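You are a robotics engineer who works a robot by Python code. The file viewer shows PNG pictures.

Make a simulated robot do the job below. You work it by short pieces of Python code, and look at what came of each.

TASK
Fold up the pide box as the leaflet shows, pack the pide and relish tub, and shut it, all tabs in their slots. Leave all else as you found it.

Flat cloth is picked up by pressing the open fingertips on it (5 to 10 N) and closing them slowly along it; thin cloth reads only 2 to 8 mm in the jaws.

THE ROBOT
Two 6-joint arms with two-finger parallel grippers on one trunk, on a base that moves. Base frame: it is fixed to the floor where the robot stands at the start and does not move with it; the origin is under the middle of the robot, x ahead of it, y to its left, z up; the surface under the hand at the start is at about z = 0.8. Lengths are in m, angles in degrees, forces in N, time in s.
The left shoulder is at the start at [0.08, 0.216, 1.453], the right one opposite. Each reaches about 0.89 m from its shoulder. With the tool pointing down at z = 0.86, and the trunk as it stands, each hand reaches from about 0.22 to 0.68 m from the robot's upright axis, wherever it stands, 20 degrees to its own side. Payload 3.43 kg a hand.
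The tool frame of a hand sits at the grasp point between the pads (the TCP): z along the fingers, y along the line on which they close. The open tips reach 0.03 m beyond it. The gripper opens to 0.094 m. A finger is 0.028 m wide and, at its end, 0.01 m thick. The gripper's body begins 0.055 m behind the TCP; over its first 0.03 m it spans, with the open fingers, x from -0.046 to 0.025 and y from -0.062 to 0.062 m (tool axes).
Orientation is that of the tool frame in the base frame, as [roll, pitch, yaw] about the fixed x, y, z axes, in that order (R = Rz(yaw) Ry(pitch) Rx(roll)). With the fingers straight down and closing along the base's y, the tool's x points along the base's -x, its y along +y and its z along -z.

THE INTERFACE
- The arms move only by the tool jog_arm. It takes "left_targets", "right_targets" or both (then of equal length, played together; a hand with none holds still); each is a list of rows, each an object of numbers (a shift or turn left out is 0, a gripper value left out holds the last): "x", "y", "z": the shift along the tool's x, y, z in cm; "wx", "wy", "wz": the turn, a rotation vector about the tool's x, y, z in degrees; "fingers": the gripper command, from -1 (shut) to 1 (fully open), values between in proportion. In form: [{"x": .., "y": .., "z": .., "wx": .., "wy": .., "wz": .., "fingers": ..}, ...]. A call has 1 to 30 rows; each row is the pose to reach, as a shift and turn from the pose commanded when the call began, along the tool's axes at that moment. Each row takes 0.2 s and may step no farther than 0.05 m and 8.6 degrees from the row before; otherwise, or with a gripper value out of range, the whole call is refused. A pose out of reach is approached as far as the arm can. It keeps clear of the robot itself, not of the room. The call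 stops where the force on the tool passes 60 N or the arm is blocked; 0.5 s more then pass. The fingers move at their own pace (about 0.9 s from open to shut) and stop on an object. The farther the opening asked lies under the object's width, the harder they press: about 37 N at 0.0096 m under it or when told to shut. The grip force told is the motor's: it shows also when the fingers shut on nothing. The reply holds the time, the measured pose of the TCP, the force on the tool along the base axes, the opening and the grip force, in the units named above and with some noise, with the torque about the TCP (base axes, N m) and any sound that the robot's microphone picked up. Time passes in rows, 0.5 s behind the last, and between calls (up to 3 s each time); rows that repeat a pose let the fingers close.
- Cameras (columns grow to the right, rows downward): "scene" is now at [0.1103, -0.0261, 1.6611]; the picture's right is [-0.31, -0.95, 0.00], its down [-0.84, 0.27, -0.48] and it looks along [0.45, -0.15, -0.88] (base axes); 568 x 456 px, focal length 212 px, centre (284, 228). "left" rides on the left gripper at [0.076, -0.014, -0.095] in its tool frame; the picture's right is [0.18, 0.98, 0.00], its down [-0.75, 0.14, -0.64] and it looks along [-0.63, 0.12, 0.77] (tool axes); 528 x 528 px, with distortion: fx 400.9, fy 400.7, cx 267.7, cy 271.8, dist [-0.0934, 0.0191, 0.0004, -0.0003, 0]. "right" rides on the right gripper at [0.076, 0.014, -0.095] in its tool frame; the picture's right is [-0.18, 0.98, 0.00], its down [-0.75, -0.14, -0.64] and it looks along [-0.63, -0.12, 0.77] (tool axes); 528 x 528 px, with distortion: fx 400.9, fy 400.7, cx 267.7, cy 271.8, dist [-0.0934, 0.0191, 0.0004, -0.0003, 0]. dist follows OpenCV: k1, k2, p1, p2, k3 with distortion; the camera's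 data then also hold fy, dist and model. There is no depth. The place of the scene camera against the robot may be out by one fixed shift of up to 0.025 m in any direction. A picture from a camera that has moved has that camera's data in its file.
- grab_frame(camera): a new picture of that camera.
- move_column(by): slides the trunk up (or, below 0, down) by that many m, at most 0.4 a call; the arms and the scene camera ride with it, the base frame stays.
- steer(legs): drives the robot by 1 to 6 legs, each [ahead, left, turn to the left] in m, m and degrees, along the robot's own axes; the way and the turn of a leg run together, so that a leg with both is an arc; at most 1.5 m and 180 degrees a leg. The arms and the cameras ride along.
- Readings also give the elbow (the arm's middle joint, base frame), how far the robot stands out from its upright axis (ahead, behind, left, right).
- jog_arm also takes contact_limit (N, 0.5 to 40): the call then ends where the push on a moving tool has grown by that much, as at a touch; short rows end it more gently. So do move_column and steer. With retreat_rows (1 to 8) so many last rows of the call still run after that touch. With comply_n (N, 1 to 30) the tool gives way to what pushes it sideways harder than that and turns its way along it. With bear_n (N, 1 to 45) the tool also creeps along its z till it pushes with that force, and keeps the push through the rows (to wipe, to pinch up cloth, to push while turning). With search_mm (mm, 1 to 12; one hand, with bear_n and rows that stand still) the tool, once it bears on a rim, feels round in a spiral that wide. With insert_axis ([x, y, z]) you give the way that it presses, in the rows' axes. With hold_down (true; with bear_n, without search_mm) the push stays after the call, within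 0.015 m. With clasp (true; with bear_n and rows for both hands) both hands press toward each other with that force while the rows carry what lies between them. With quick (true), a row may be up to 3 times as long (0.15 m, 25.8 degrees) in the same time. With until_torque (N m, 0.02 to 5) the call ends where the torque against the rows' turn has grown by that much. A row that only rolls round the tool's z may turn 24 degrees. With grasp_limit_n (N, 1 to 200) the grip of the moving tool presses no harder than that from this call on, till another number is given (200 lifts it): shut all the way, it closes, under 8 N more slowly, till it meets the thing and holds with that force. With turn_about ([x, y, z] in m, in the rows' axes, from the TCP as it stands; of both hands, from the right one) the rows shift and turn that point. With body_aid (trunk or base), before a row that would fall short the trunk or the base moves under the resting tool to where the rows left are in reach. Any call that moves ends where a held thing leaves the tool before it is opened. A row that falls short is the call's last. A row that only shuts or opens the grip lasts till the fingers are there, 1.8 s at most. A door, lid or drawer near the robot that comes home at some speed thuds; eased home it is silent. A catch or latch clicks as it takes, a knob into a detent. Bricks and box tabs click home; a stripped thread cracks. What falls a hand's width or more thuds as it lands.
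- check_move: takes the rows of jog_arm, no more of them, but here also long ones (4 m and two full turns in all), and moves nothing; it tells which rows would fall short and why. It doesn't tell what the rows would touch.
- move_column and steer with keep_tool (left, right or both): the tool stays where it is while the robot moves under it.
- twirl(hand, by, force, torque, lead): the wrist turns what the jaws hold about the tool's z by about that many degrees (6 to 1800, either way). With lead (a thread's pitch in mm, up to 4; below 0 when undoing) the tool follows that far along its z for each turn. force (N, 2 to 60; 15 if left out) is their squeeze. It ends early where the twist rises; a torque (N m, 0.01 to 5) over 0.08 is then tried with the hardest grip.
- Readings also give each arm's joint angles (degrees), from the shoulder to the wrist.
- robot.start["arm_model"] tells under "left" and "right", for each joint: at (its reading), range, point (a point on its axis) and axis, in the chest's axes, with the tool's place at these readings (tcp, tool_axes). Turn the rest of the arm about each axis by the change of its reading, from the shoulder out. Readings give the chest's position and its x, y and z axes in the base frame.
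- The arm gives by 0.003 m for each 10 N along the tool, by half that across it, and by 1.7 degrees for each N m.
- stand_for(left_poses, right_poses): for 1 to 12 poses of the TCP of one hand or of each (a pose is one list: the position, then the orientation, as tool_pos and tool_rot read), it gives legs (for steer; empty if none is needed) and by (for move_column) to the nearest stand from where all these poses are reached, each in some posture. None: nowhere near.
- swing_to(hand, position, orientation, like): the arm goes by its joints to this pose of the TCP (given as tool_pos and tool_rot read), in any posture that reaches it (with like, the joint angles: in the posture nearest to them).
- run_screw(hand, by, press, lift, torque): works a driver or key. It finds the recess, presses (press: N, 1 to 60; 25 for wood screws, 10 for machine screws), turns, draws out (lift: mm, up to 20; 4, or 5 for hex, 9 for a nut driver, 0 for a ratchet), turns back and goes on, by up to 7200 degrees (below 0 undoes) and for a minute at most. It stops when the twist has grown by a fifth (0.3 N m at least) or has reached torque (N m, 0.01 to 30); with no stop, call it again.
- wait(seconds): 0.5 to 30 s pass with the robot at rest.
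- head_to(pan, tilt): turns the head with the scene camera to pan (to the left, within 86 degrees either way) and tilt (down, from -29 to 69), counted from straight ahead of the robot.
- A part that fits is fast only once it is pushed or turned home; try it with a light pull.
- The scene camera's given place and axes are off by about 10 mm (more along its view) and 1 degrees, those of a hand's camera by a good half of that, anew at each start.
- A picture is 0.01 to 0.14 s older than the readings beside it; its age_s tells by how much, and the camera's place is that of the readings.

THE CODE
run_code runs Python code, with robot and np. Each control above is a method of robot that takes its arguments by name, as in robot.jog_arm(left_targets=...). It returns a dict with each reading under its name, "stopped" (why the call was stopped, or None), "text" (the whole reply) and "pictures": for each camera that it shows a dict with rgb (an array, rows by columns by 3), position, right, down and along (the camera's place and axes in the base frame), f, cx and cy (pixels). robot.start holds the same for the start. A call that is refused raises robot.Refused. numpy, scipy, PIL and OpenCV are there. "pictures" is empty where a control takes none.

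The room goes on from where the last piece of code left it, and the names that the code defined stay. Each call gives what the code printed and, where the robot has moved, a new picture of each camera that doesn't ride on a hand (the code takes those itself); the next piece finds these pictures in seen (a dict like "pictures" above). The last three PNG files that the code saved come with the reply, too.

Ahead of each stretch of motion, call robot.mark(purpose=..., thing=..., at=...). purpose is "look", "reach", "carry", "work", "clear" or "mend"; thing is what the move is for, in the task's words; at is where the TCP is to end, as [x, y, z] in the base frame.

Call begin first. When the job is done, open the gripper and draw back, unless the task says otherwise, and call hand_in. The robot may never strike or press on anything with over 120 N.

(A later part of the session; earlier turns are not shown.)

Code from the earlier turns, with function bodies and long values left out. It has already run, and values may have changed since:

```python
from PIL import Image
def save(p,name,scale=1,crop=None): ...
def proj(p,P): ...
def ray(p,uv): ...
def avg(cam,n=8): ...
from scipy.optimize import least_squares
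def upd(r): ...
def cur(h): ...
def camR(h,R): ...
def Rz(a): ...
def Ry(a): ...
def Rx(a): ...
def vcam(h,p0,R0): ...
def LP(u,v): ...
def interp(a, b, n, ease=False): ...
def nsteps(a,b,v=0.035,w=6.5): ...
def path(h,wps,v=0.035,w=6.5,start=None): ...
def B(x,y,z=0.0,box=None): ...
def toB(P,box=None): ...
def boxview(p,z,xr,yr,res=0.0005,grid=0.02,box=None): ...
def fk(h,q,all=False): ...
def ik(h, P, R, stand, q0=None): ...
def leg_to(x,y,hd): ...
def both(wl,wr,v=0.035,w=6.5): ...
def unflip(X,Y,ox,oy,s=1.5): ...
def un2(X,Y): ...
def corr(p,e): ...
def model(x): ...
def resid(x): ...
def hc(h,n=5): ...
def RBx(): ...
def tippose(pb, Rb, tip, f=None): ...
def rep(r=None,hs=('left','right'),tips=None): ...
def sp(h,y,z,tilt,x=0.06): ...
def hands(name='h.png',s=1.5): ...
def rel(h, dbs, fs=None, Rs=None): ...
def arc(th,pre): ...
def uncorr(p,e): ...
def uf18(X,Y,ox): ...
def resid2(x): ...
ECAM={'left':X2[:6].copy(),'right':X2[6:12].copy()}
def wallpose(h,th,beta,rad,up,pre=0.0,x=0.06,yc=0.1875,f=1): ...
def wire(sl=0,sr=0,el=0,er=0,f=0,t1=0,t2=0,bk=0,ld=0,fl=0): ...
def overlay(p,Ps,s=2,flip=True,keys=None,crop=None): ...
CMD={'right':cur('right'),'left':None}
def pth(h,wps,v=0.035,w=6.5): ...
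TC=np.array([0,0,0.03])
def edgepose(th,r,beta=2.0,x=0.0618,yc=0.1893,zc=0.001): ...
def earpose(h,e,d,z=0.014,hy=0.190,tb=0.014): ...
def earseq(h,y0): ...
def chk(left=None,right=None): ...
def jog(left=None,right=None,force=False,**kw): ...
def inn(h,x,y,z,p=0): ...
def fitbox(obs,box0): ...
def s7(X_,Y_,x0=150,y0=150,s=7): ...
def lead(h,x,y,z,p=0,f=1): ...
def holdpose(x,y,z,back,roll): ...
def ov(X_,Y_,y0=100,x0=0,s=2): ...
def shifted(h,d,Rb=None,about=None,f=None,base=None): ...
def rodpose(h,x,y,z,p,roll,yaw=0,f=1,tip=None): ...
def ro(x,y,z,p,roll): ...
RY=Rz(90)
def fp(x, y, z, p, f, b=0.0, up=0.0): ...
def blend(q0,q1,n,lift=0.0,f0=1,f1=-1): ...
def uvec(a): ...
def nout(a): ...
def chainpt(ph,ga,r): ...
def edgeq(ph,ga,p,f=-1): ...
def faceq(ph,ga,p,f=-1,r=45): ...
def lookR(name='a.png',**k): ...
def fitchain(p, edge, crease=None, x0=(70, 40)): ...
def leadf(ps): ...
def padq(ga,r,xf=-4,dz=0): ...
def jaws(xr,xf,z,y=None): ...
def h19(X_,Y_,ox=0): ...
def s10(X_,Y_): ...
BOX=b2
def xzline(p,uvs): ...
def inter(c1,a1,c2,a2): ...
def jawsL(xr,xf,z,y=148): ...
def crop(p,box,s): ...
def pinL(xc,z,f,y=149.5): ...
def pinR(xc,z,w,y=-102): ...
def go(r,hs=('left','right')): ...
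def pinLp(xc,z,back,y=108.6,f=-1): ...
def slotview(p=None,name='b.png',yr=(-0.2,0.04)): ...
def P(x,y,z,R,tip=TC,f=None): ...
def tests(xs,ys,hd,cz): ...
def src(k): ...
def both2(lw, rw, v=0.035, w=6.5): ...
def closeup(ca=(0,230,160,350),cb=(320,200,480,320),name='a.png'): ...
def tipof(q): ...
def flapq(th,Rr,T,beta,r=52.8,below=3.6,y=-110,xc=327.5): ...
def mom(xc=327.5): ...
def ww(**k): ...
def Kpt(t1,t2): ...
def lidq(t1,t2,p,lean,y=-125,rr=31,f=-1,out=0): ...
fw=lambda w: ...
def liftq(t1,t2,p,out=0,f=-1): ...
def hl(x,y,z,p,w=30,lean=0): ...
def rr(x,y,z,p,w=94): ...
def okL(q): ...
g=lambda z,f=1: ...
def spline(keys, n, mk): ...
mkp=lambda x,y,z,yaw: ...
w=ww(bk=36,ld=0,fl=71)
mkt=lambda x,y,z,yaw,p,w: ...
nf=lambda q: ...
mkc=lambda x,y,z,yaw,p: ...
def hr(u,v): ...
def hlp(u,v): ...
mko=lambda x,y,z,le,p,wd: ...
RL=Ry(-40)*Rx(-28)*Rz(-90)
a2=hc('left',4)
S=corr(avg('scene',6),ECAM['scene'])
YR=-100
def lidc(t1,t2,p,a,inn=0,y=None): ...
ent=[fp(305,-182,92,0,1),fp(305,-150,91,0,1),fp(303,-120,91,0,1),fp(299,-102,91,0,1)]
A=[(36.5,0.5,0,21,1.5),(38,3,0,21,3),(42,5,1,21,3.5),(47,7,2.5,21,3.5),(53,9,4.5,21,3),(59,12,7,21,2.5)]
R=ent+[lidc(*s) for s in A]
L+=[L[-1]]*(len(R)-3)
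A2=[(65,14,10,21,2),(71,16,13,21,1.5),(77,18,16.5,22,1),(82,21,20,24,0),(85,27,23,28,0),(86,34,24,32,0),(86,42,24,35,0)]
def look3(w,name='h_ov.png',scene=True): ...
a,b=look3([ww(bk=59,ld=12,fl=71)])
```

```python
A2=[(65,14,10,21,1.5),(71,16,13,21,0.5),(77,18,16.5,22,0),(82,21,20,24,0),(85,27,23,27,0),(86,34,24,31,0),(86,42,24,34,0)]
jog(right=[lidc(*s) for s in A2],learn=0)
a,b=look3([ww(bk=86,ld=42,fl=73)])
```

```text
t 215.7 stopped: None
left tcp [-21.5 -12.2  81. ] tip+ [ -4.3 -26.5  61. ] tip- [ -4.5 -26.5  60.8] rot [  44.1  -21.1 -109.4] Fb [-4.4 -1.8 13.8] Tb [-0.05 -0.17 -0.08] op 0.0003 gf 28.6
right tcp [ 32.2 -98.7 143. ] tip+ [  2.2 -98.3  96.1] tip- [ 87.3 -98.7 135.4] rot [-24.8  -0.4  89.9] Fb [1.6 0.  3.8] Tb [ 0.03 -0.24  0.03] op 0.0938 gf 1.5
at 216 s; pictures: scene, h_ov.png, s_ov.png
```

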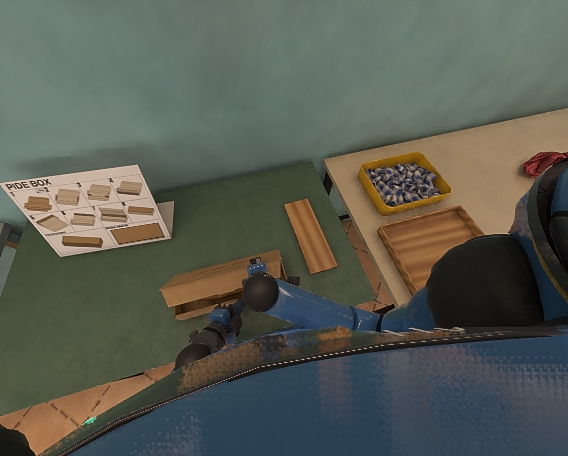

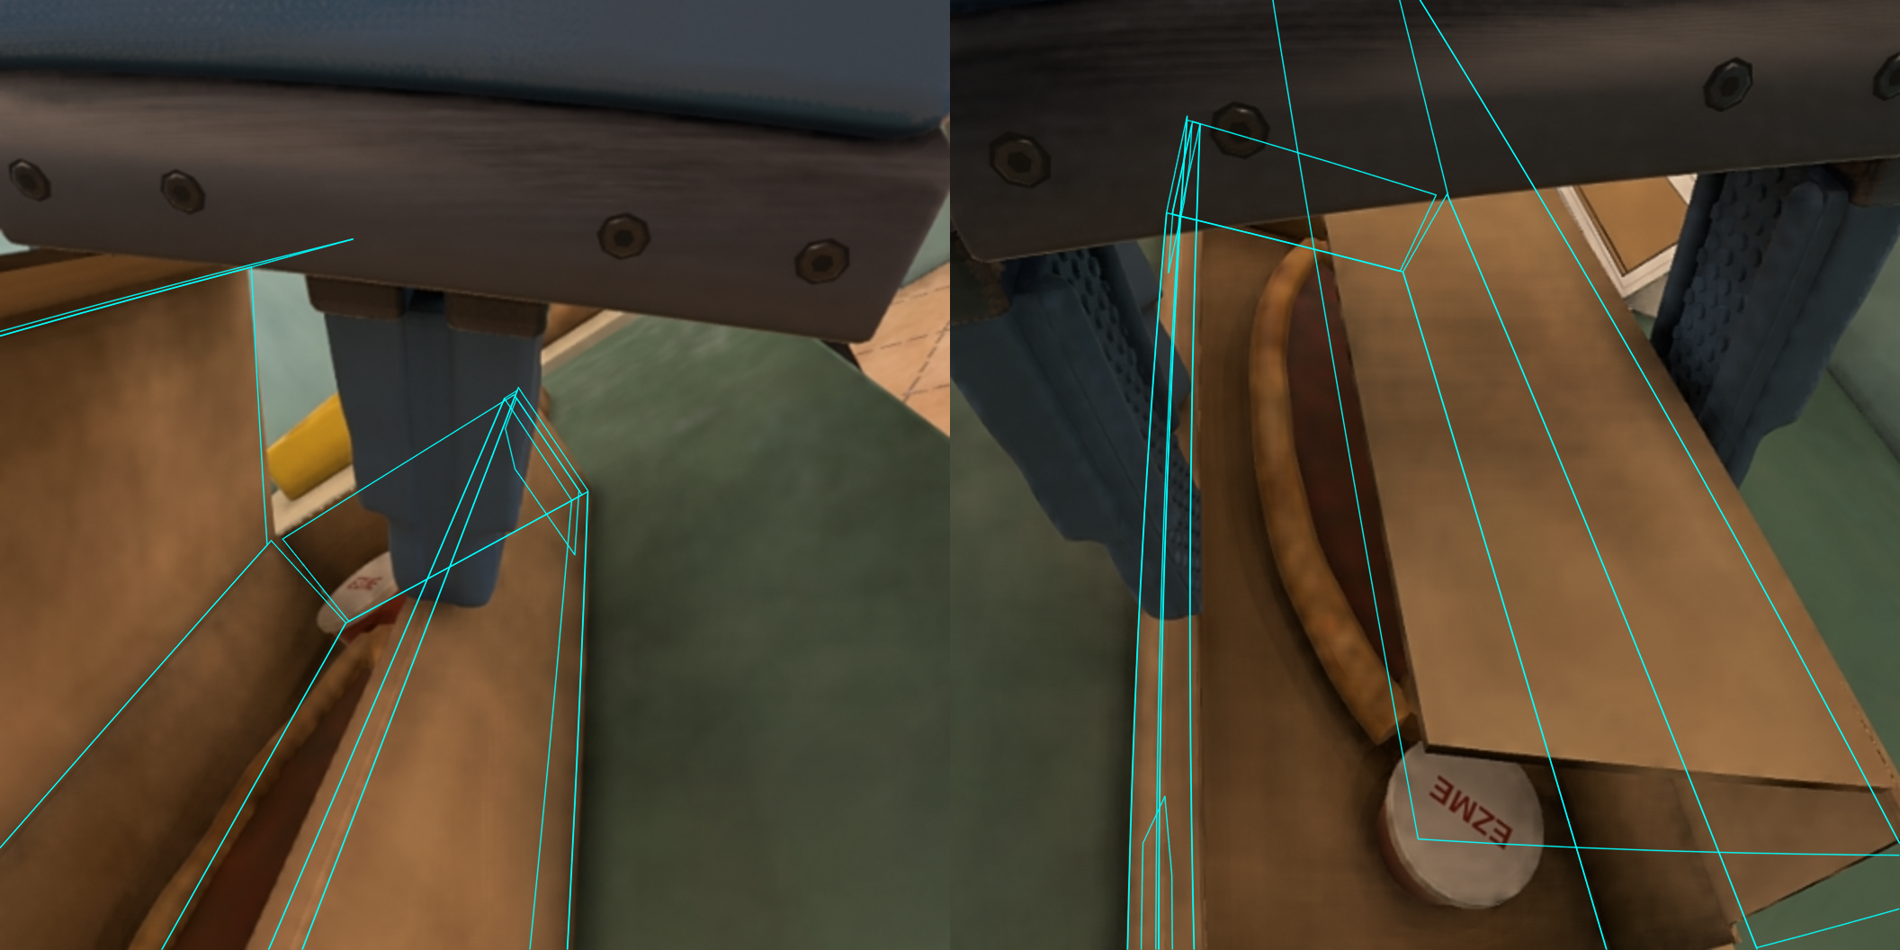

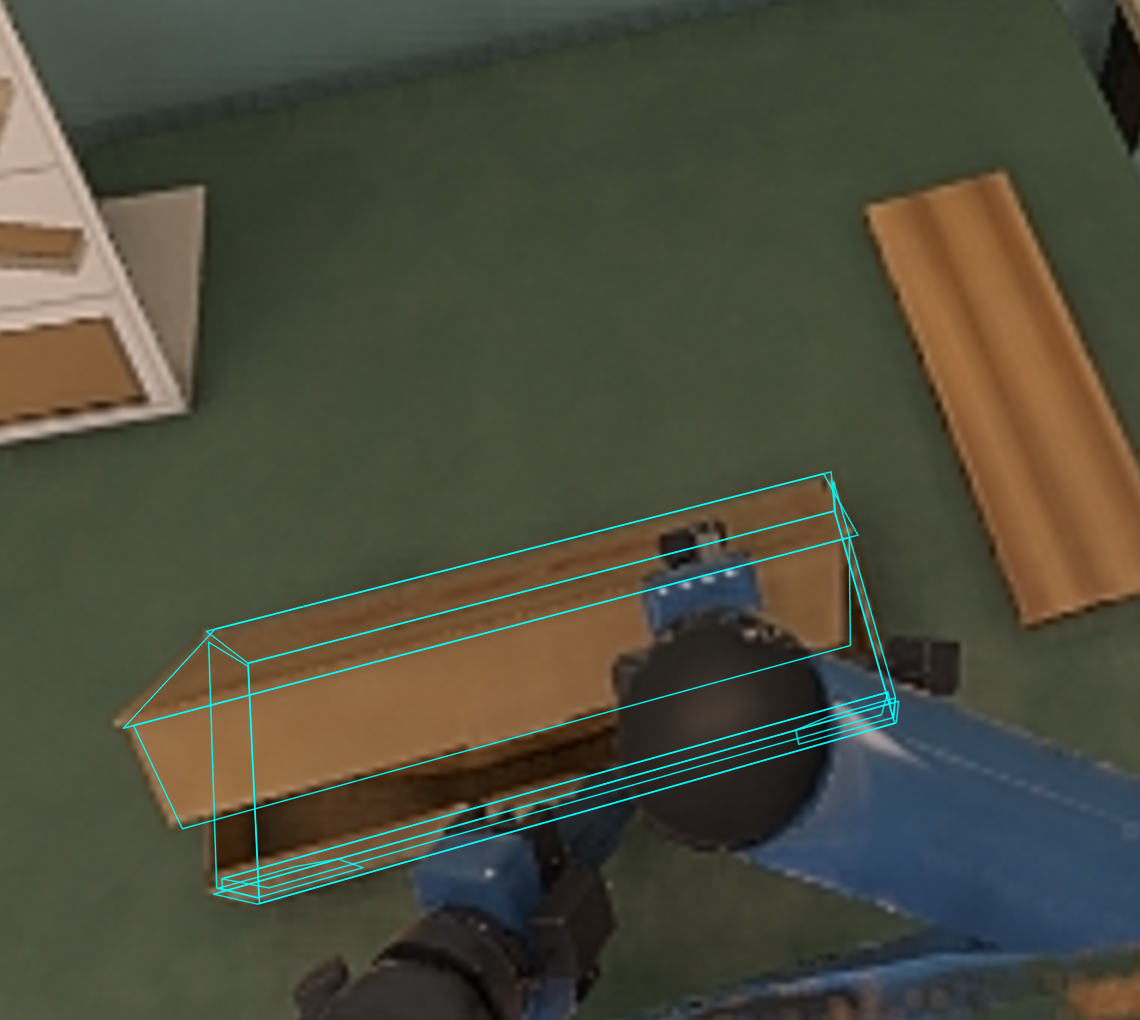

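```python
BOX['o']=BOX['o']+RBx().apply([0.002,0.005,0]);YR=-105;YL=-30
def flapc(t1,t2,th,r=38,push=0):
    K=Kpt(t1,t2);ps=np.radians(t1+t2+th)
    c=K+r*np.array([np.cos(ps),np.sin(ps)])+(1.3-push)*np.array([np.sin(ps),-np.cos(ps)])-[10.5,1]
    return P(c[0],YL,c[1],RL,f=-1)
lq=lambda x,z:P(x,YL,z,RL,f=-1)
R=[lidc(*s) for s in [(86,43,24,34),(86,46,24,34),(86,51,23.5,34),(85.5,57,23,34),(85,62,22,34),(85,64,21.5,34),(85,66,21,34),(85,67.5,20.5,34),(85,68.3,20,34)]]
L=[lq(-6.5,63),lq(-13,73),lq(-24,89),lq(-26,104),lq(-15,109),flapc(85,64,76),flapc(85,66,87,push=1),flapc(85,67.5,98,push=2),flapc(85,68.3,106,push=2.5)]
for q in L: print((toB(q[0]+q[1].apply(TC))*1000).round(1))
print(chk(L,R))
robot.mark(purpose='work',thing='lid flap, tucked in behind the front wall',at=L[-1][0].tolist())
jog(left=L,right=R,learn=0)
a,b=look3([ww(bk=85,ld=68.3,fl=106)])
```

```text
[ -6.5 -30.   63. ]
[-13. -30.  73.]
[-24. -30.  89.]
[-26. -30. 104.]
[-15. -30. 109.]
[ -4.9 -30.   98.6]
[  0.1 -30.   88.5]
[  6.9 -30.   81.4]
[ 12.2 -30.   78.3]
every row is in reach
t 218.0 stopped: None
left tcp [ -7.6 -17.4  94.3] tip+ [  9.1 -31.4  73.7] tip- [  8.9 -31.4  73.5] rot [  42.2  -21.1 -108.6] Fb [-4.4  1.5 -8.6] Tb [-0.    0.26 -0.01] op 0.0003 gf 28.2
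right tcp [   7.  -104.5  121. ] tip+ [ -25.3 -103.4   75.6] tip- [  61.8 -104.8  110.8] rot [-22.   -1.   89.5] Fb [ 6.8 -1.2 15.3] Tb [ 0.01 -0.9  -0.11] op 0.094 gf 2.5
at 218 s; pictures: scene, h_ov.png, s_ov.png
```

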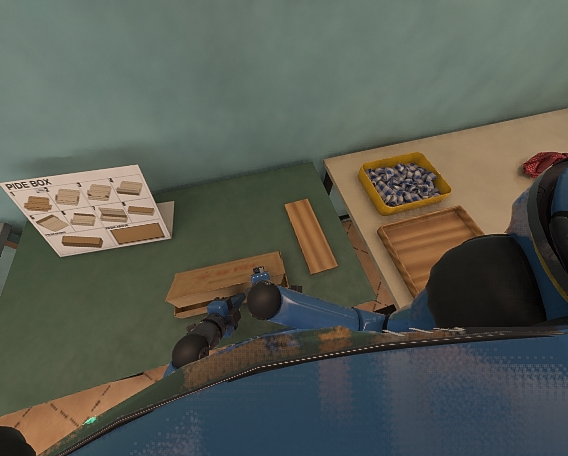

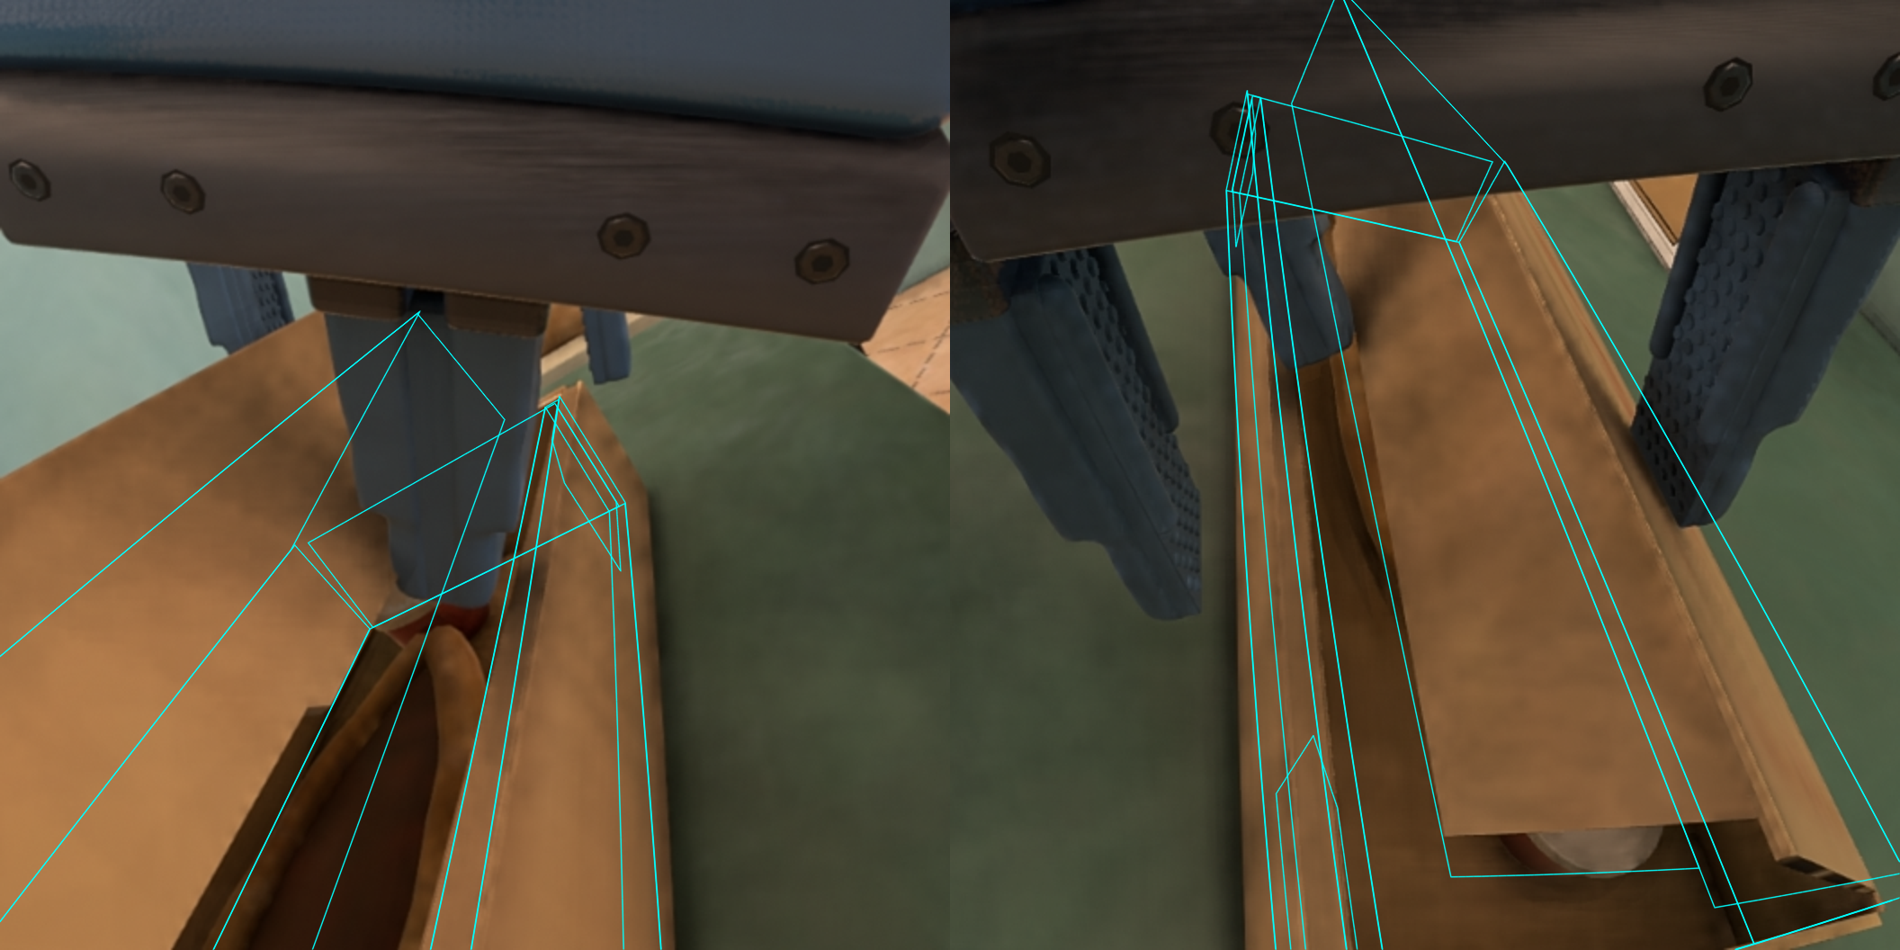

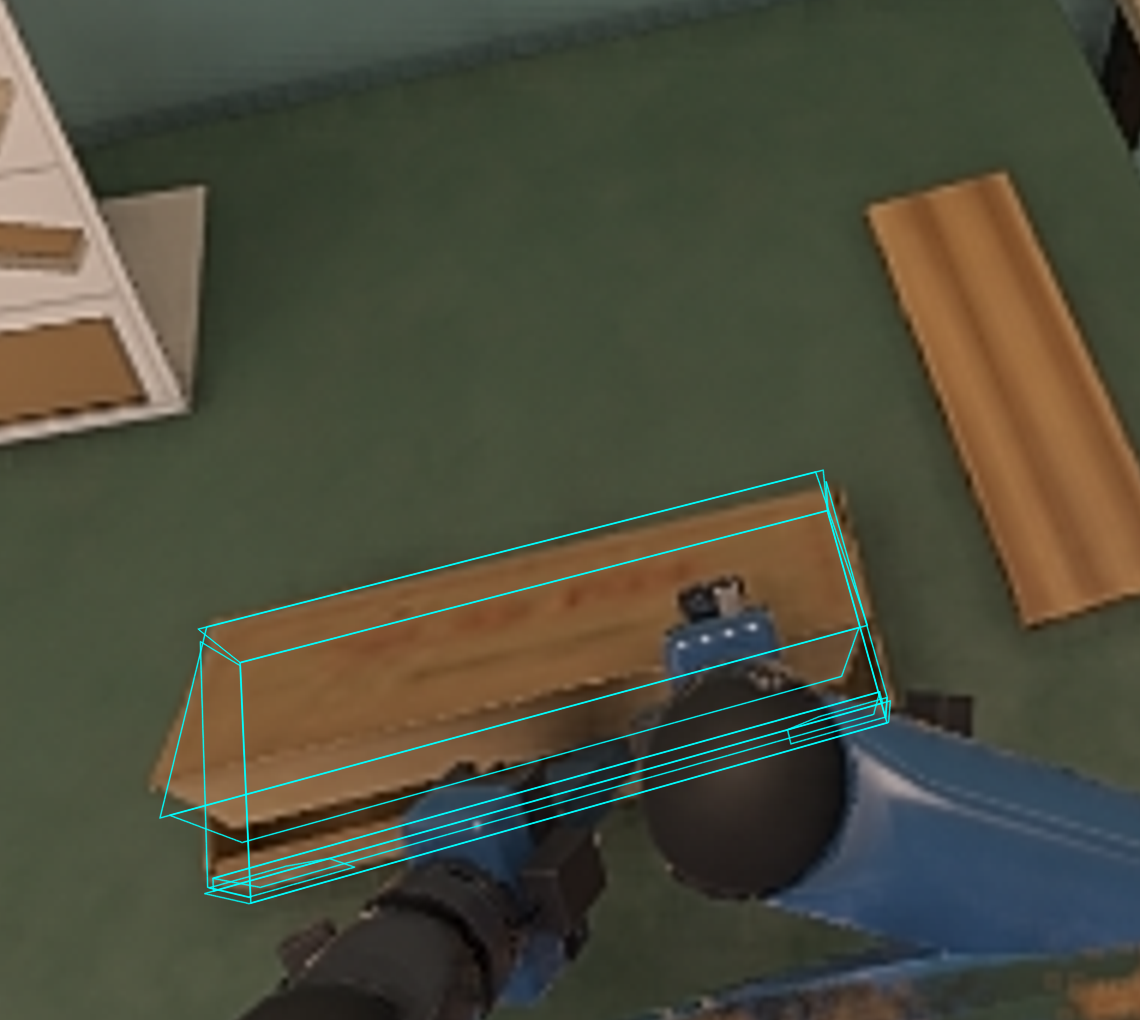

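```python
a=hc('left',8);b=hc('right',8)
A_=Image.fromarray(a['rgb'][::-1,::-1]).crop((140,270,320,420)).resize((900,750),Image.BICUBIC)
B_=Image.fromarray(b['rgb'][::-1,::-1]).crop((140,120,290,245)).resize((900,750),Image.BICUBIC)
im=np.hstack([np.array(A_),np.array(B_)]);im=np.clip(255*(im/255.)**0.7*1.1,0,255).astype(np.uint8);Image.fromarray(im).save('a.png')
def chain(x):
    bx={'o':BOX['o']+RBx().apply([x[0]/1000,x[1]/1000,0]),'a':BOX['a']+x[2]}
    t1,t2,th=x[3:6];K=Kpt(t1,t2);Hh=np.array([142,1])+56.5*np.array([np.cos(np.radians(t1)),np.sin(np.radians(t1))]);ps=np.radians(t1+t2+th);lam=np.radians(t1+t2)
    W=lambda xz,y: B(xz[0]/1000,y/1000,xz[1]/1000,bx)
    fl=lambda r,y,o=1.2: W(K+r*np.array([np.cos(ps),np.sin(ps)])+o*np.array([np.sin(ps),-np.cos(ps)]),y)
    ld=lambda s,y,o=1.2: W(K-s*np.array([np.cos(lam),np.sin(lam)])+o*np.array([np.sin(lam),-np.cos(lam)]),y)
    return W,fl,ld,K,ps
def ptres(p,uv,X): return proj(p,X)[0]-uv
def lnres(p,uv,X0,X1):
    d=ray(p,uv);d=np.ravel(d[-1] if isinstance(d,tuple) else d);n=np.cross(X0-p['position'],X1-p['position']);n/=np.linalg.norm(n)
    return [400*float(n@d/np.linalg.norm(d))]
def res(x):
    W,fl,ld,K,ps=chain(x);o=[]
    o+=list(ptres(b,hr(1445,835),fl(53,-165)))+list(ptres(b,hr(1757,818),fl(1,-178)))+list(ptres(b,hr(1782,862),ld(0,-182.7,0)))+list(ptres(b,hr(1878,900),ld(132.5,-182.7,0)))
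    for uv in [(1302,480),(1352,948)]: o+=lnres(b,hr(*uv),W((7.6,57),-100),W((7.6,57),100))
    for uv in [(500,600),(418,948)]: o+=lnres(a,hlp(*uv),W((7.6,57),-100),W((7.6,57),100))
    for uv in [(650,500),(675,948)]: o+=lnres(a,hlp(*uv),W((-1.3,0),-100),W((-1.3,0),100))
    for uv in [(0,478),(315,312)]: o+=lnres(a,hlp(*uv),fl(0,-100),fl(0,100))
    for uv in [(305,712),(175,948)]: o+=lnres(a,hlp(*uv),fl(53,-100),fl(53,100))
    o+=lnres(b,hr(1370,420),fl(53,-100),fl(53,100))
    return np.array(o)
s=least_squares(res,[0,0,0,88,62,108],loss='soft_l1',f_scale=3);print(s.x.round(1),s.fun.round(1))
W,fl,ld,K,ps=chain(s.x)
for nm,X in [('K',ld(0,-30,0)),('edge',fl(53,-30)),('tab',fl(55.6,0)),('wall in top',W((7.6,57),-30))]: print(nm,(toB(X)*1000).round(1))
p,R=cur('left')
for t in [(0.014,0.01,0.03),(0.014,-0.01,0.03),(-0.014,0.01,0.03),(-0.014,-0.01,0.03)]: print(t,(toB(p+R.apply(t))*1000).round(1))
```

```text
[ -0.9   2.4  -2.   92.5  52.  110.3] [ 0.4 -4.1  2.3 -0.7 -1.8  0.8  1.7  3.8 -1.3  0.7  4.1  0.3 -2.7 -1.   1.9  0.4 -1.1 -2.1  0.9]
K [ 29.8 -28.7 134.5]
edge [ 14.6 -28.1  83.6]
tab [15.   1.9 81.1]
wall in top [  5.6 -27.8  57. ]
(0.014, 0.01, 0.03) [ 20.9 -19.1  74.8]
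(0.014, -0.01, 0.03) [  5.4 -19.   62.3]
(-0.014, 0.01, 0.03) [ 12.6 -43.9  84.9]
(-0.014, -0.01, 0.03) [ -3.  -43.7  72.3]
at 218 s; pictures: a.png
```

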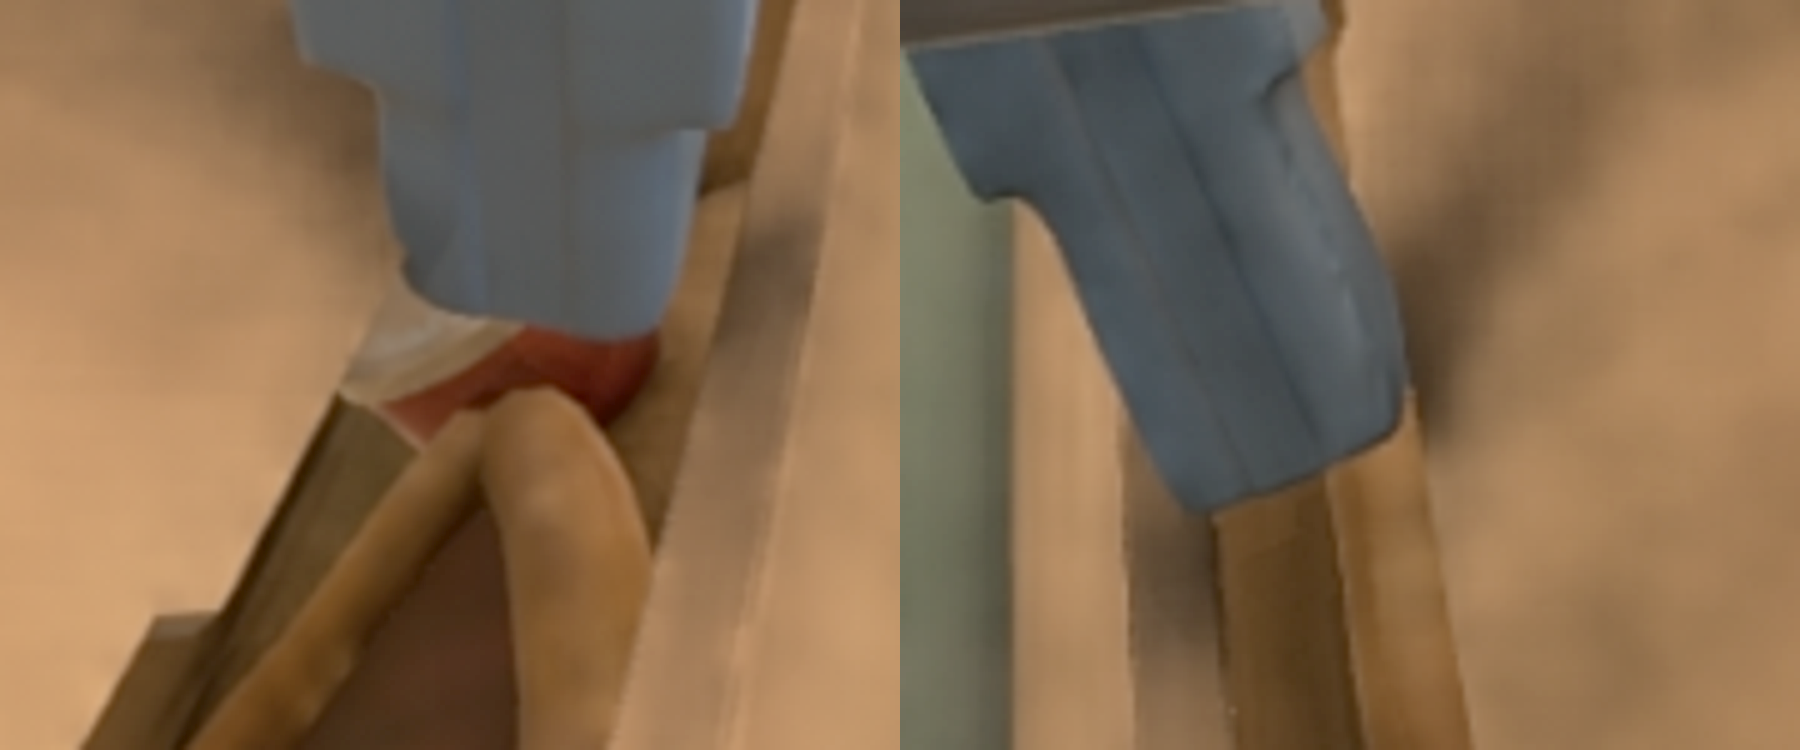

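```python
BOX['o']=BOX['o']+RBx().apply([-0.0009,0.0024,0]);BOX['a']-=2.0
rep()
YR=-109;YL=-33
RL=Rz(2)*Ry(-40)*Rx(-28)*Rz(-90)
R=[lidc(90,56.5,21,40),lidc(89.5,55.5,21,40)];R+=[R[-1]]*5
L=[lq(11,77),lq(2,77),lq(-15,82),lq(-30,100),lq(-29,119),lq(-19,126),lq(-10,126)]
for q in R[:2]: print((toB(q[0]+q[1].apply([0,-0.047,0.03]))*1000).round(1))
robot.mark(purpose='mend',thing='lid flap, tucked in behind the front wall',at=L[-1][0].tolist())
jog(left=L,right=R,learn=0)
a,b=look3([ww(bk=89.5,ld=55.5,fl=74)])
```

```text
left tcp [ -6.  -20.   94.3] tip+ [ 11.2 -33.4  73.7] tip- [ 10.9 -33.5  73.5] rot [  42.2  -21.1 -106.6] Fb [-4.4  1.3 -8.6] Tb [-0.01  0.26 -0.01] op 0.0003 gf 28.2
right tcp [  11.7 -106.5  121. ] tip+ [ -20.7 -106.6   75.6] tip- [  66.4 -104.9  110.8] rot [-22.   -1.   91.5] Fb [ 6.8 -1.  15.3] Tb [ 0.04 -0.9  -0.11] op 0.094 gf 2.5
[  65.6 -109.   109.7]
[  67.5 -109.   111.7]
t 219.8 stopped: None
left tcp [-28.3 -18.6 148. ] tip+ [-10.8 -32.2 127.8] tip- [-11.  -32.2 127.6] rot [  43.4  -21.1 -107.1] Fb [-0.3  0.2  1. ] Tb [ 0.    0.02 -0.01] op 0.0003 gf 29.0
right tcp [  13.7 -107.9  123. ] tip+ [ -19.1 -107.7   78.4] tip- [  68.  -108.1  111.6] rot [-20.9  -0.2  89.8] Fb [ 0.2 -0.2  2.4] Tb [ 0.03 -0.16 -0.04] op 0.0932 gf 0.6
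at 220 s; pictures: scene, h_ov.png, s_ov.png
```

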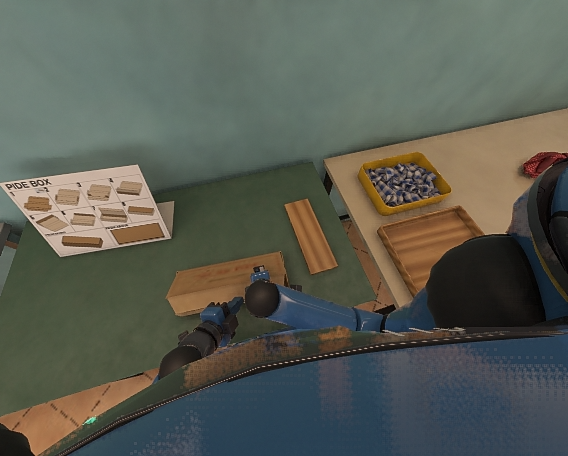

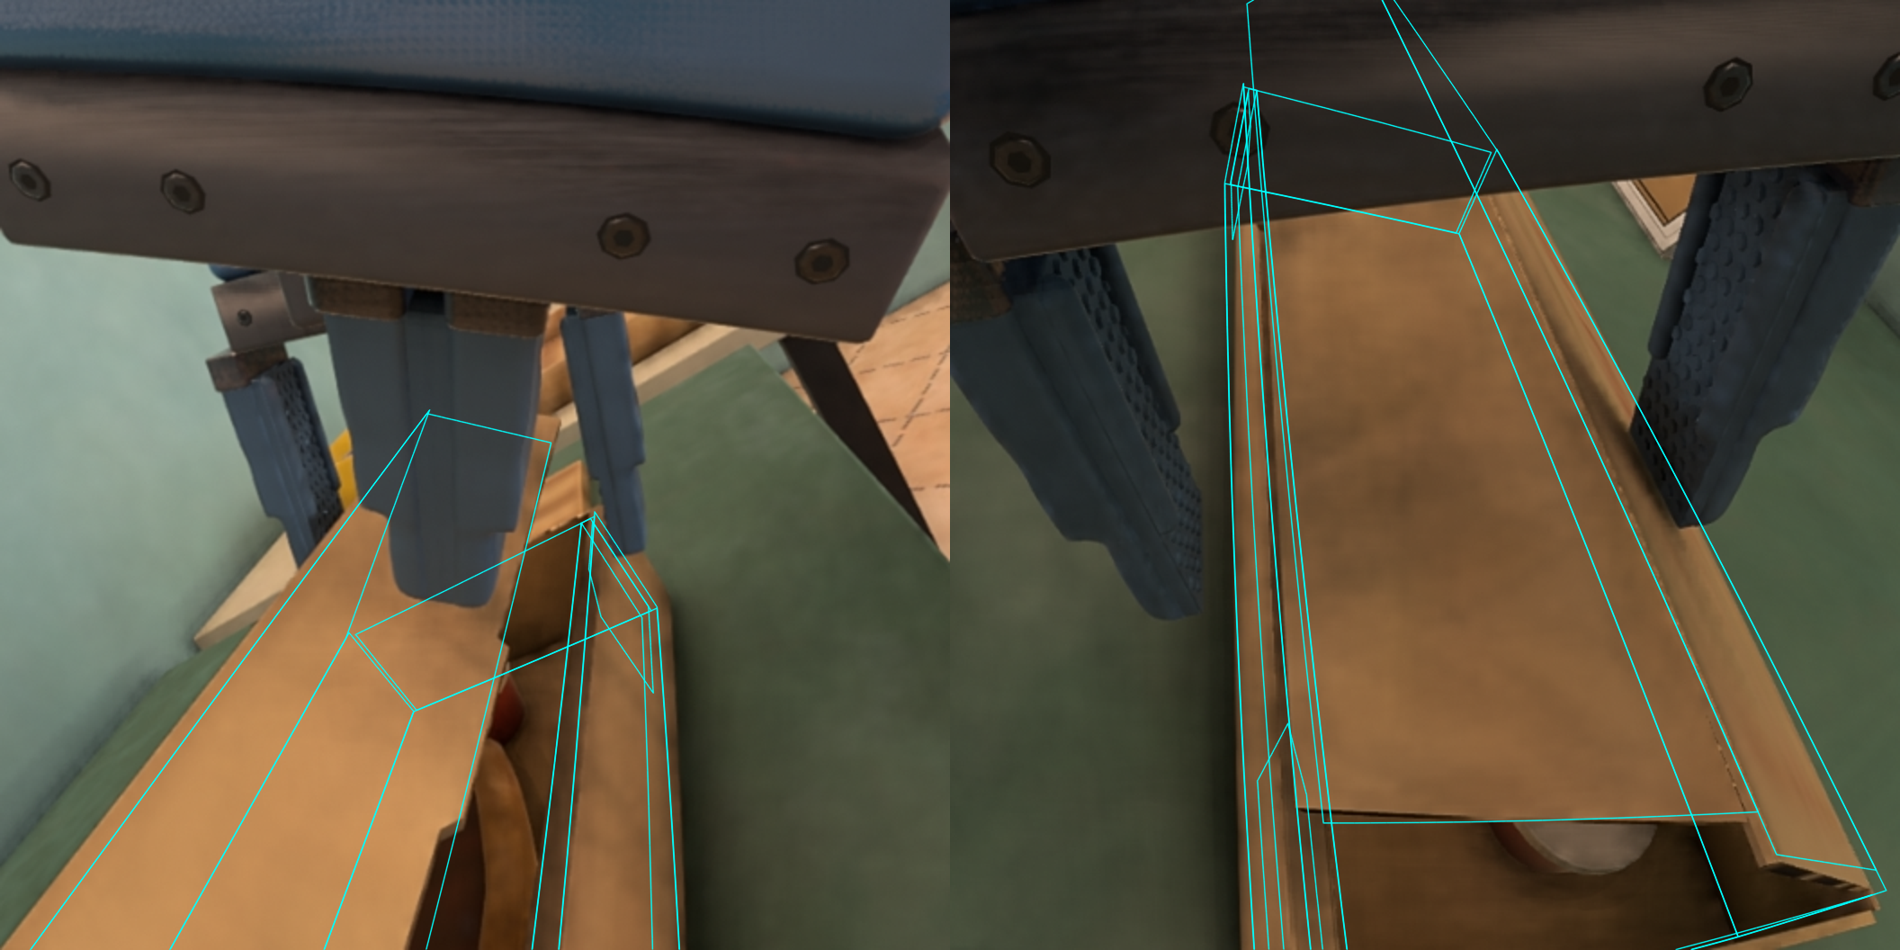

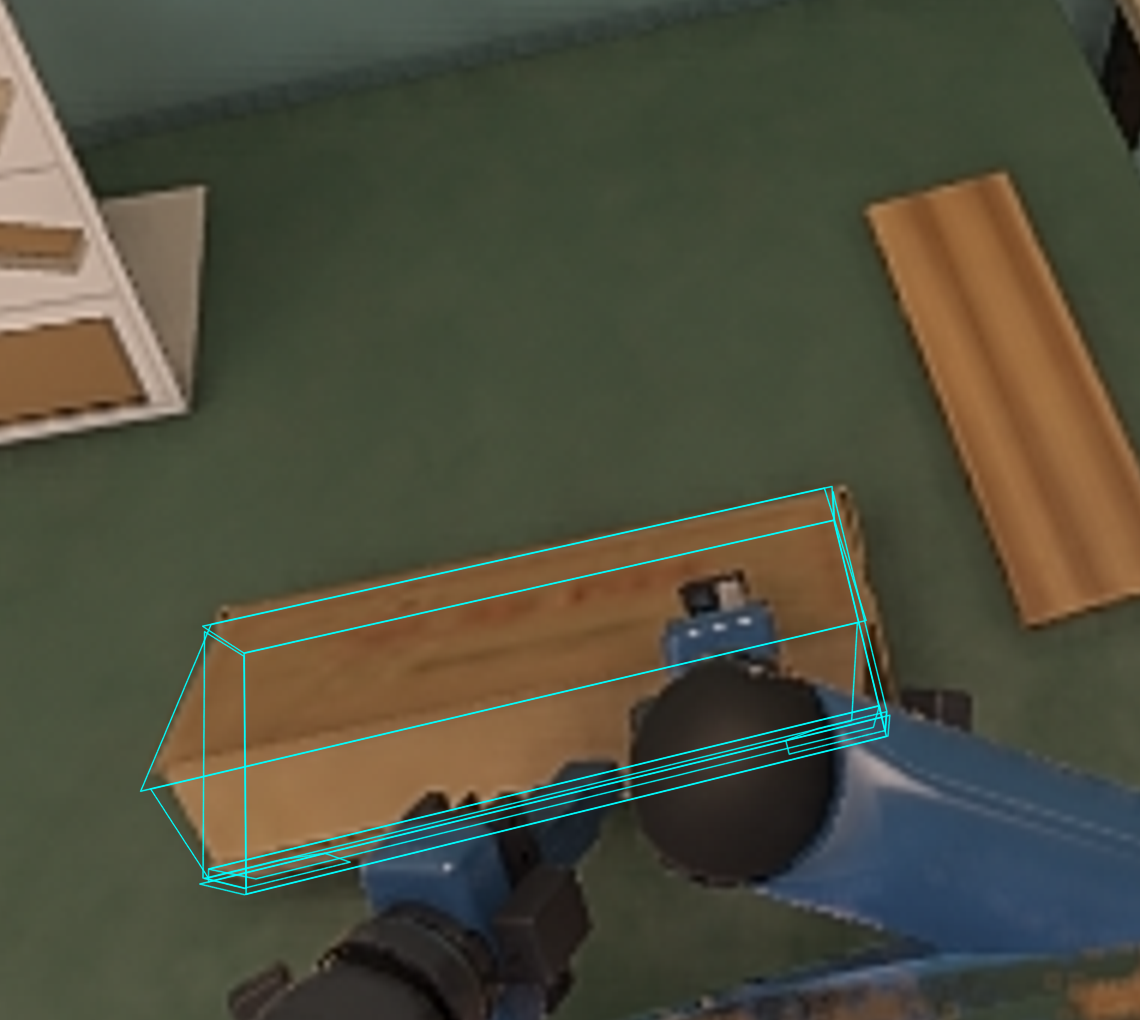

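```python
a=hc('left',8);b=hc('right',8);S=corr(avg('scene',8),ECAM['scene'])
def raw2(a,b,name='a.png',g=0.7):
    im=np.hstack([np.array(Image.fromarray(p['rgb'][::-1,::-1]).resize((950,950),Image.BICUBIC)) for p in (a,b)])
    Image.fromarray(np.clip(255*(im/255.)**g*1.05,0,255).astype(np.uint8)).save(name)
raw2(a,b)
save(S,'s.png',8,(155,235,305,330))
```

```text
at 220 s; pictures: a.png, s.png
```

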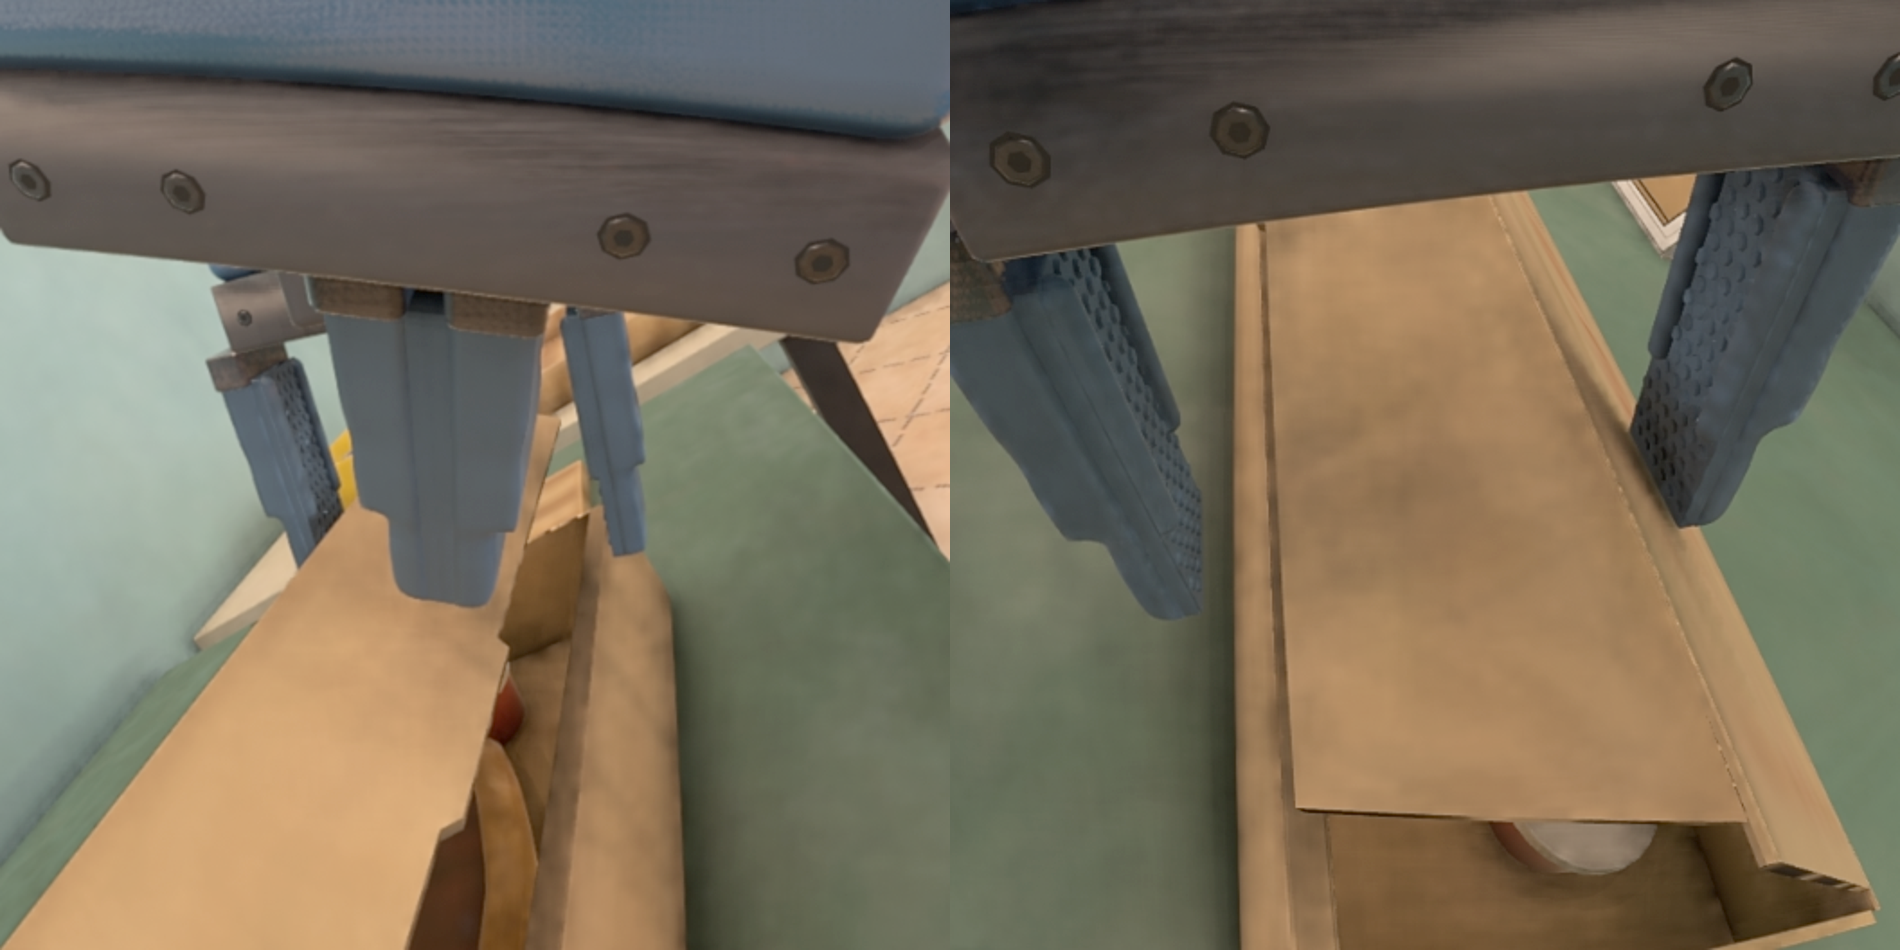

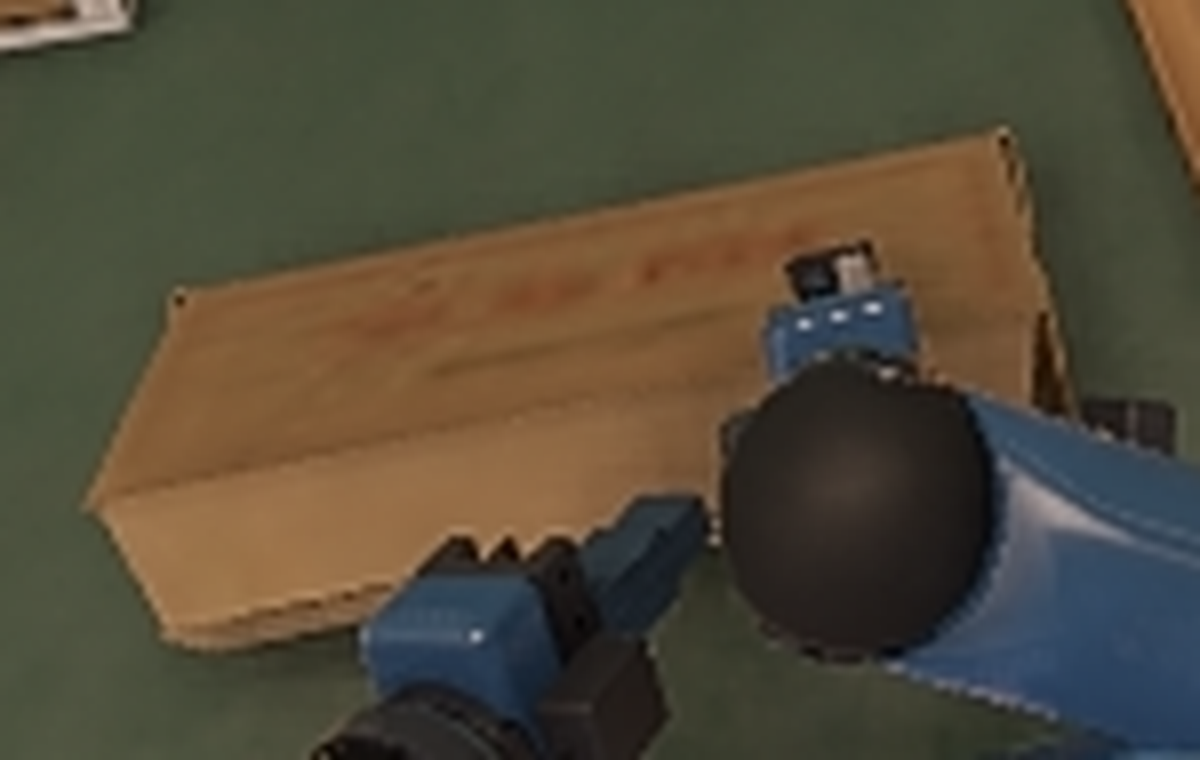

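```python
def res(x):
    W,fl,ld,K,ps=chain(x);o=[]
    o+=list(ptres(b,hr(1297,807),fl(53,-165)))+list(ptres(b,hr(1745,820),fl(1,-178)))+list(ptres(b,hr(1765,866),ld(0,-182.7,0)))+list(ptres(b,hr(1868,892),ld(132.5,-182.7,0.5)))
    for uv in [(1325,820),(1336,945)]: o+=lnres(b,hr(*uv),W((7.6,57),-100),W((7.6,57),100))
    for uv in [(1236,240),(1242,940)]: o+=lnres(b,hr(*uv),W((-1.3,0),-100),W((-1.3,0),100))
    for uv in [(586,530),(528,945)]: o+=lnres(a,hlp(*uv),W((7.6,57),-100),W((7.6,57),100))
    for uv in [(672,620),(686,945)]: o+=lnres(a,hlp(*uv),W((-1.3,0),-100),W((-1.3,0),100))
    for uv in [(0,945),(345,512)]: o+=lnres(a,hlp(*uv),fl(0,-100),fl(0,100))
    o+=list(ptres(a,hlp(559,419),fl(53,-165)))+list(ptres(a,hlp(499,637),fl(53,-28)))+list(ptres(a,hlp(441,830),fl(53,28)))
    o+=lnres(b,hr(1268,260),fl(53,-100),fl(53,100))
    return np.array(o)
s=least_squares(res,[0,0,0,90,55,74],loss='soft_l1',f_scale=3);print(s.x.round(1),s.fun.round(1))
W,fl,ld,K,ps=chain(s.x)
for nm,X in [('K',ld(0,-30,0)),('edge',fl(53,-30)),('tab',fl(55.6,0)),('wall in top',W((7.6,57),-30))]: print(nm,(toB(X)*1000).round(1))
bx={'o':BOX['o']+RBx().apply([s.x[0]/1000,s.x[1]/1000,0]),'a':BOX['a']+s.x[2]}
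print('scene corners',[((proj(S,X)[0]+.5-[155,235])*8).round() for X in (W((142,57),187.5),W((142,57),-187.5),ld(0,182.7))])
```

```text
[ 0.2 -0.7 -1.  93.  50.5 71. ] [  8.7  -4.8   0.3  -0.3  -3.2   0.2   0.2   2.6   0.   -0.7   4.3   2.7  -1.4  -1.1  -2.2   0.2   1.2  -1.1   1.    0.2   1.1   0.9   4.9 -18.3   7.3]
K [ 32.3 -31.2 136.3]
edge [-12.1 -30.5 107.3]
tab [-13.7  -0.4 105.8]
wall in top [  7.3 -30.8  57. ]
scene corners [array([158., 307.]), array([998., 135.]), array([ 66., 525.])]
at 220 s; pictures: none, as the robot has not moved
```

```python
BOX['o']=BOX['o']+RBx().apply([0.0002,-0.0007,0]);BOX['a']-=1.3
RL=Rz(3.3)*Ry(-40)*Rx(-28)*Rz(-90);YL=-32;YR=-107
rep()
SC=[(92,51.6,73,0),(91.5,53.5,83,1.5),(91,56,94,2.5),(90.5,58.7,104,3),(90,61,112,3.5)]
R=[lidc(t1,t2,21,44) for t1,t2,th,pu in SC];L=[flapc(t1,t2,th,27,pu) for t1,t2,th,pu in SC]
for q,u in zip(L,R): print((toB(q[0]+q[1].apply(TC))*1000).round(1),(toB(u[0]+u[1].apply([0,-0.047,0.03]))*1000).round(1))
robot.mark(purpose='work',thing='lid flap, tucked in behind the front wall',at=L[-1][0].tolist())
jog(left=L,right=R,learn=0)
a=hc('left',6);b=hc('right',6);raw2(a,b)
Image.fromarray(np.hstack([overlay(p,[ww(bk=90,ld=61,fl=112)],2,True) for p in (a,b)])).resize((1900,950)).save('h_ov.png')
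```

```text
left tcp [-28.1 -18.6 148. ] tip+ [-10.3 -31.7 127.8] tip- [-10.5 -31.7 127.6] rot [  43.4  -21.1 -105.8] Fb [-0.3  0.1  1. ] Tb [ 0.    0.02 -0.01] op 0.0003 gf 29.0
right tcp [  16.  -106.9  123. ] tip+ [ -16.9 -107.4   78.4] tip- [  70.2 -105.8  111.6] rot [-20.9  -0.2  91.1] Fb [ 0.2 -0.2  2.4] Tb [ 0.04 -0.16 -0.04] op 0.0932 gf 0.6
[  0.4 -32.  120. ] [  69.6 -107.   111.1]
[  3.6 -32.  112.3] [  68.8 -107.   109.4]
[  7.3 -32.  104.5] [  67.6 -107.   106.9]
[ 11. -32.  98.] [  66.2 -107.   104. ]
[ 14.5 -32.   93.7] [  65.3 -107.   101.6]
t 221.2 stopped: None
left tcp [ -3.7 -18.7 115. ] tip+ [ 14.1 -31.8  94.7] tip- [ 13.9 -31.8  94.5] rot [  43.1  -21.1 -105.5] Fb [-4.8  1.7  0.4] Tb [0.01 0.07 0.04] op 0.0003 gf 28.7
right tcp [  11.6 -106.3  112.6] tip+ [ -21.2 -105.9   67.6] tip- [  66.2 -106.5  101.7] rot [-21.3  -0.3  89.7] Fb [ 2.5 -0.9  2.7] Tb [-0.01 -0.18 -0.09] op 0.0939 gf 1.8
at 221 s; pictures: scene, a.png, h_ov.png
```

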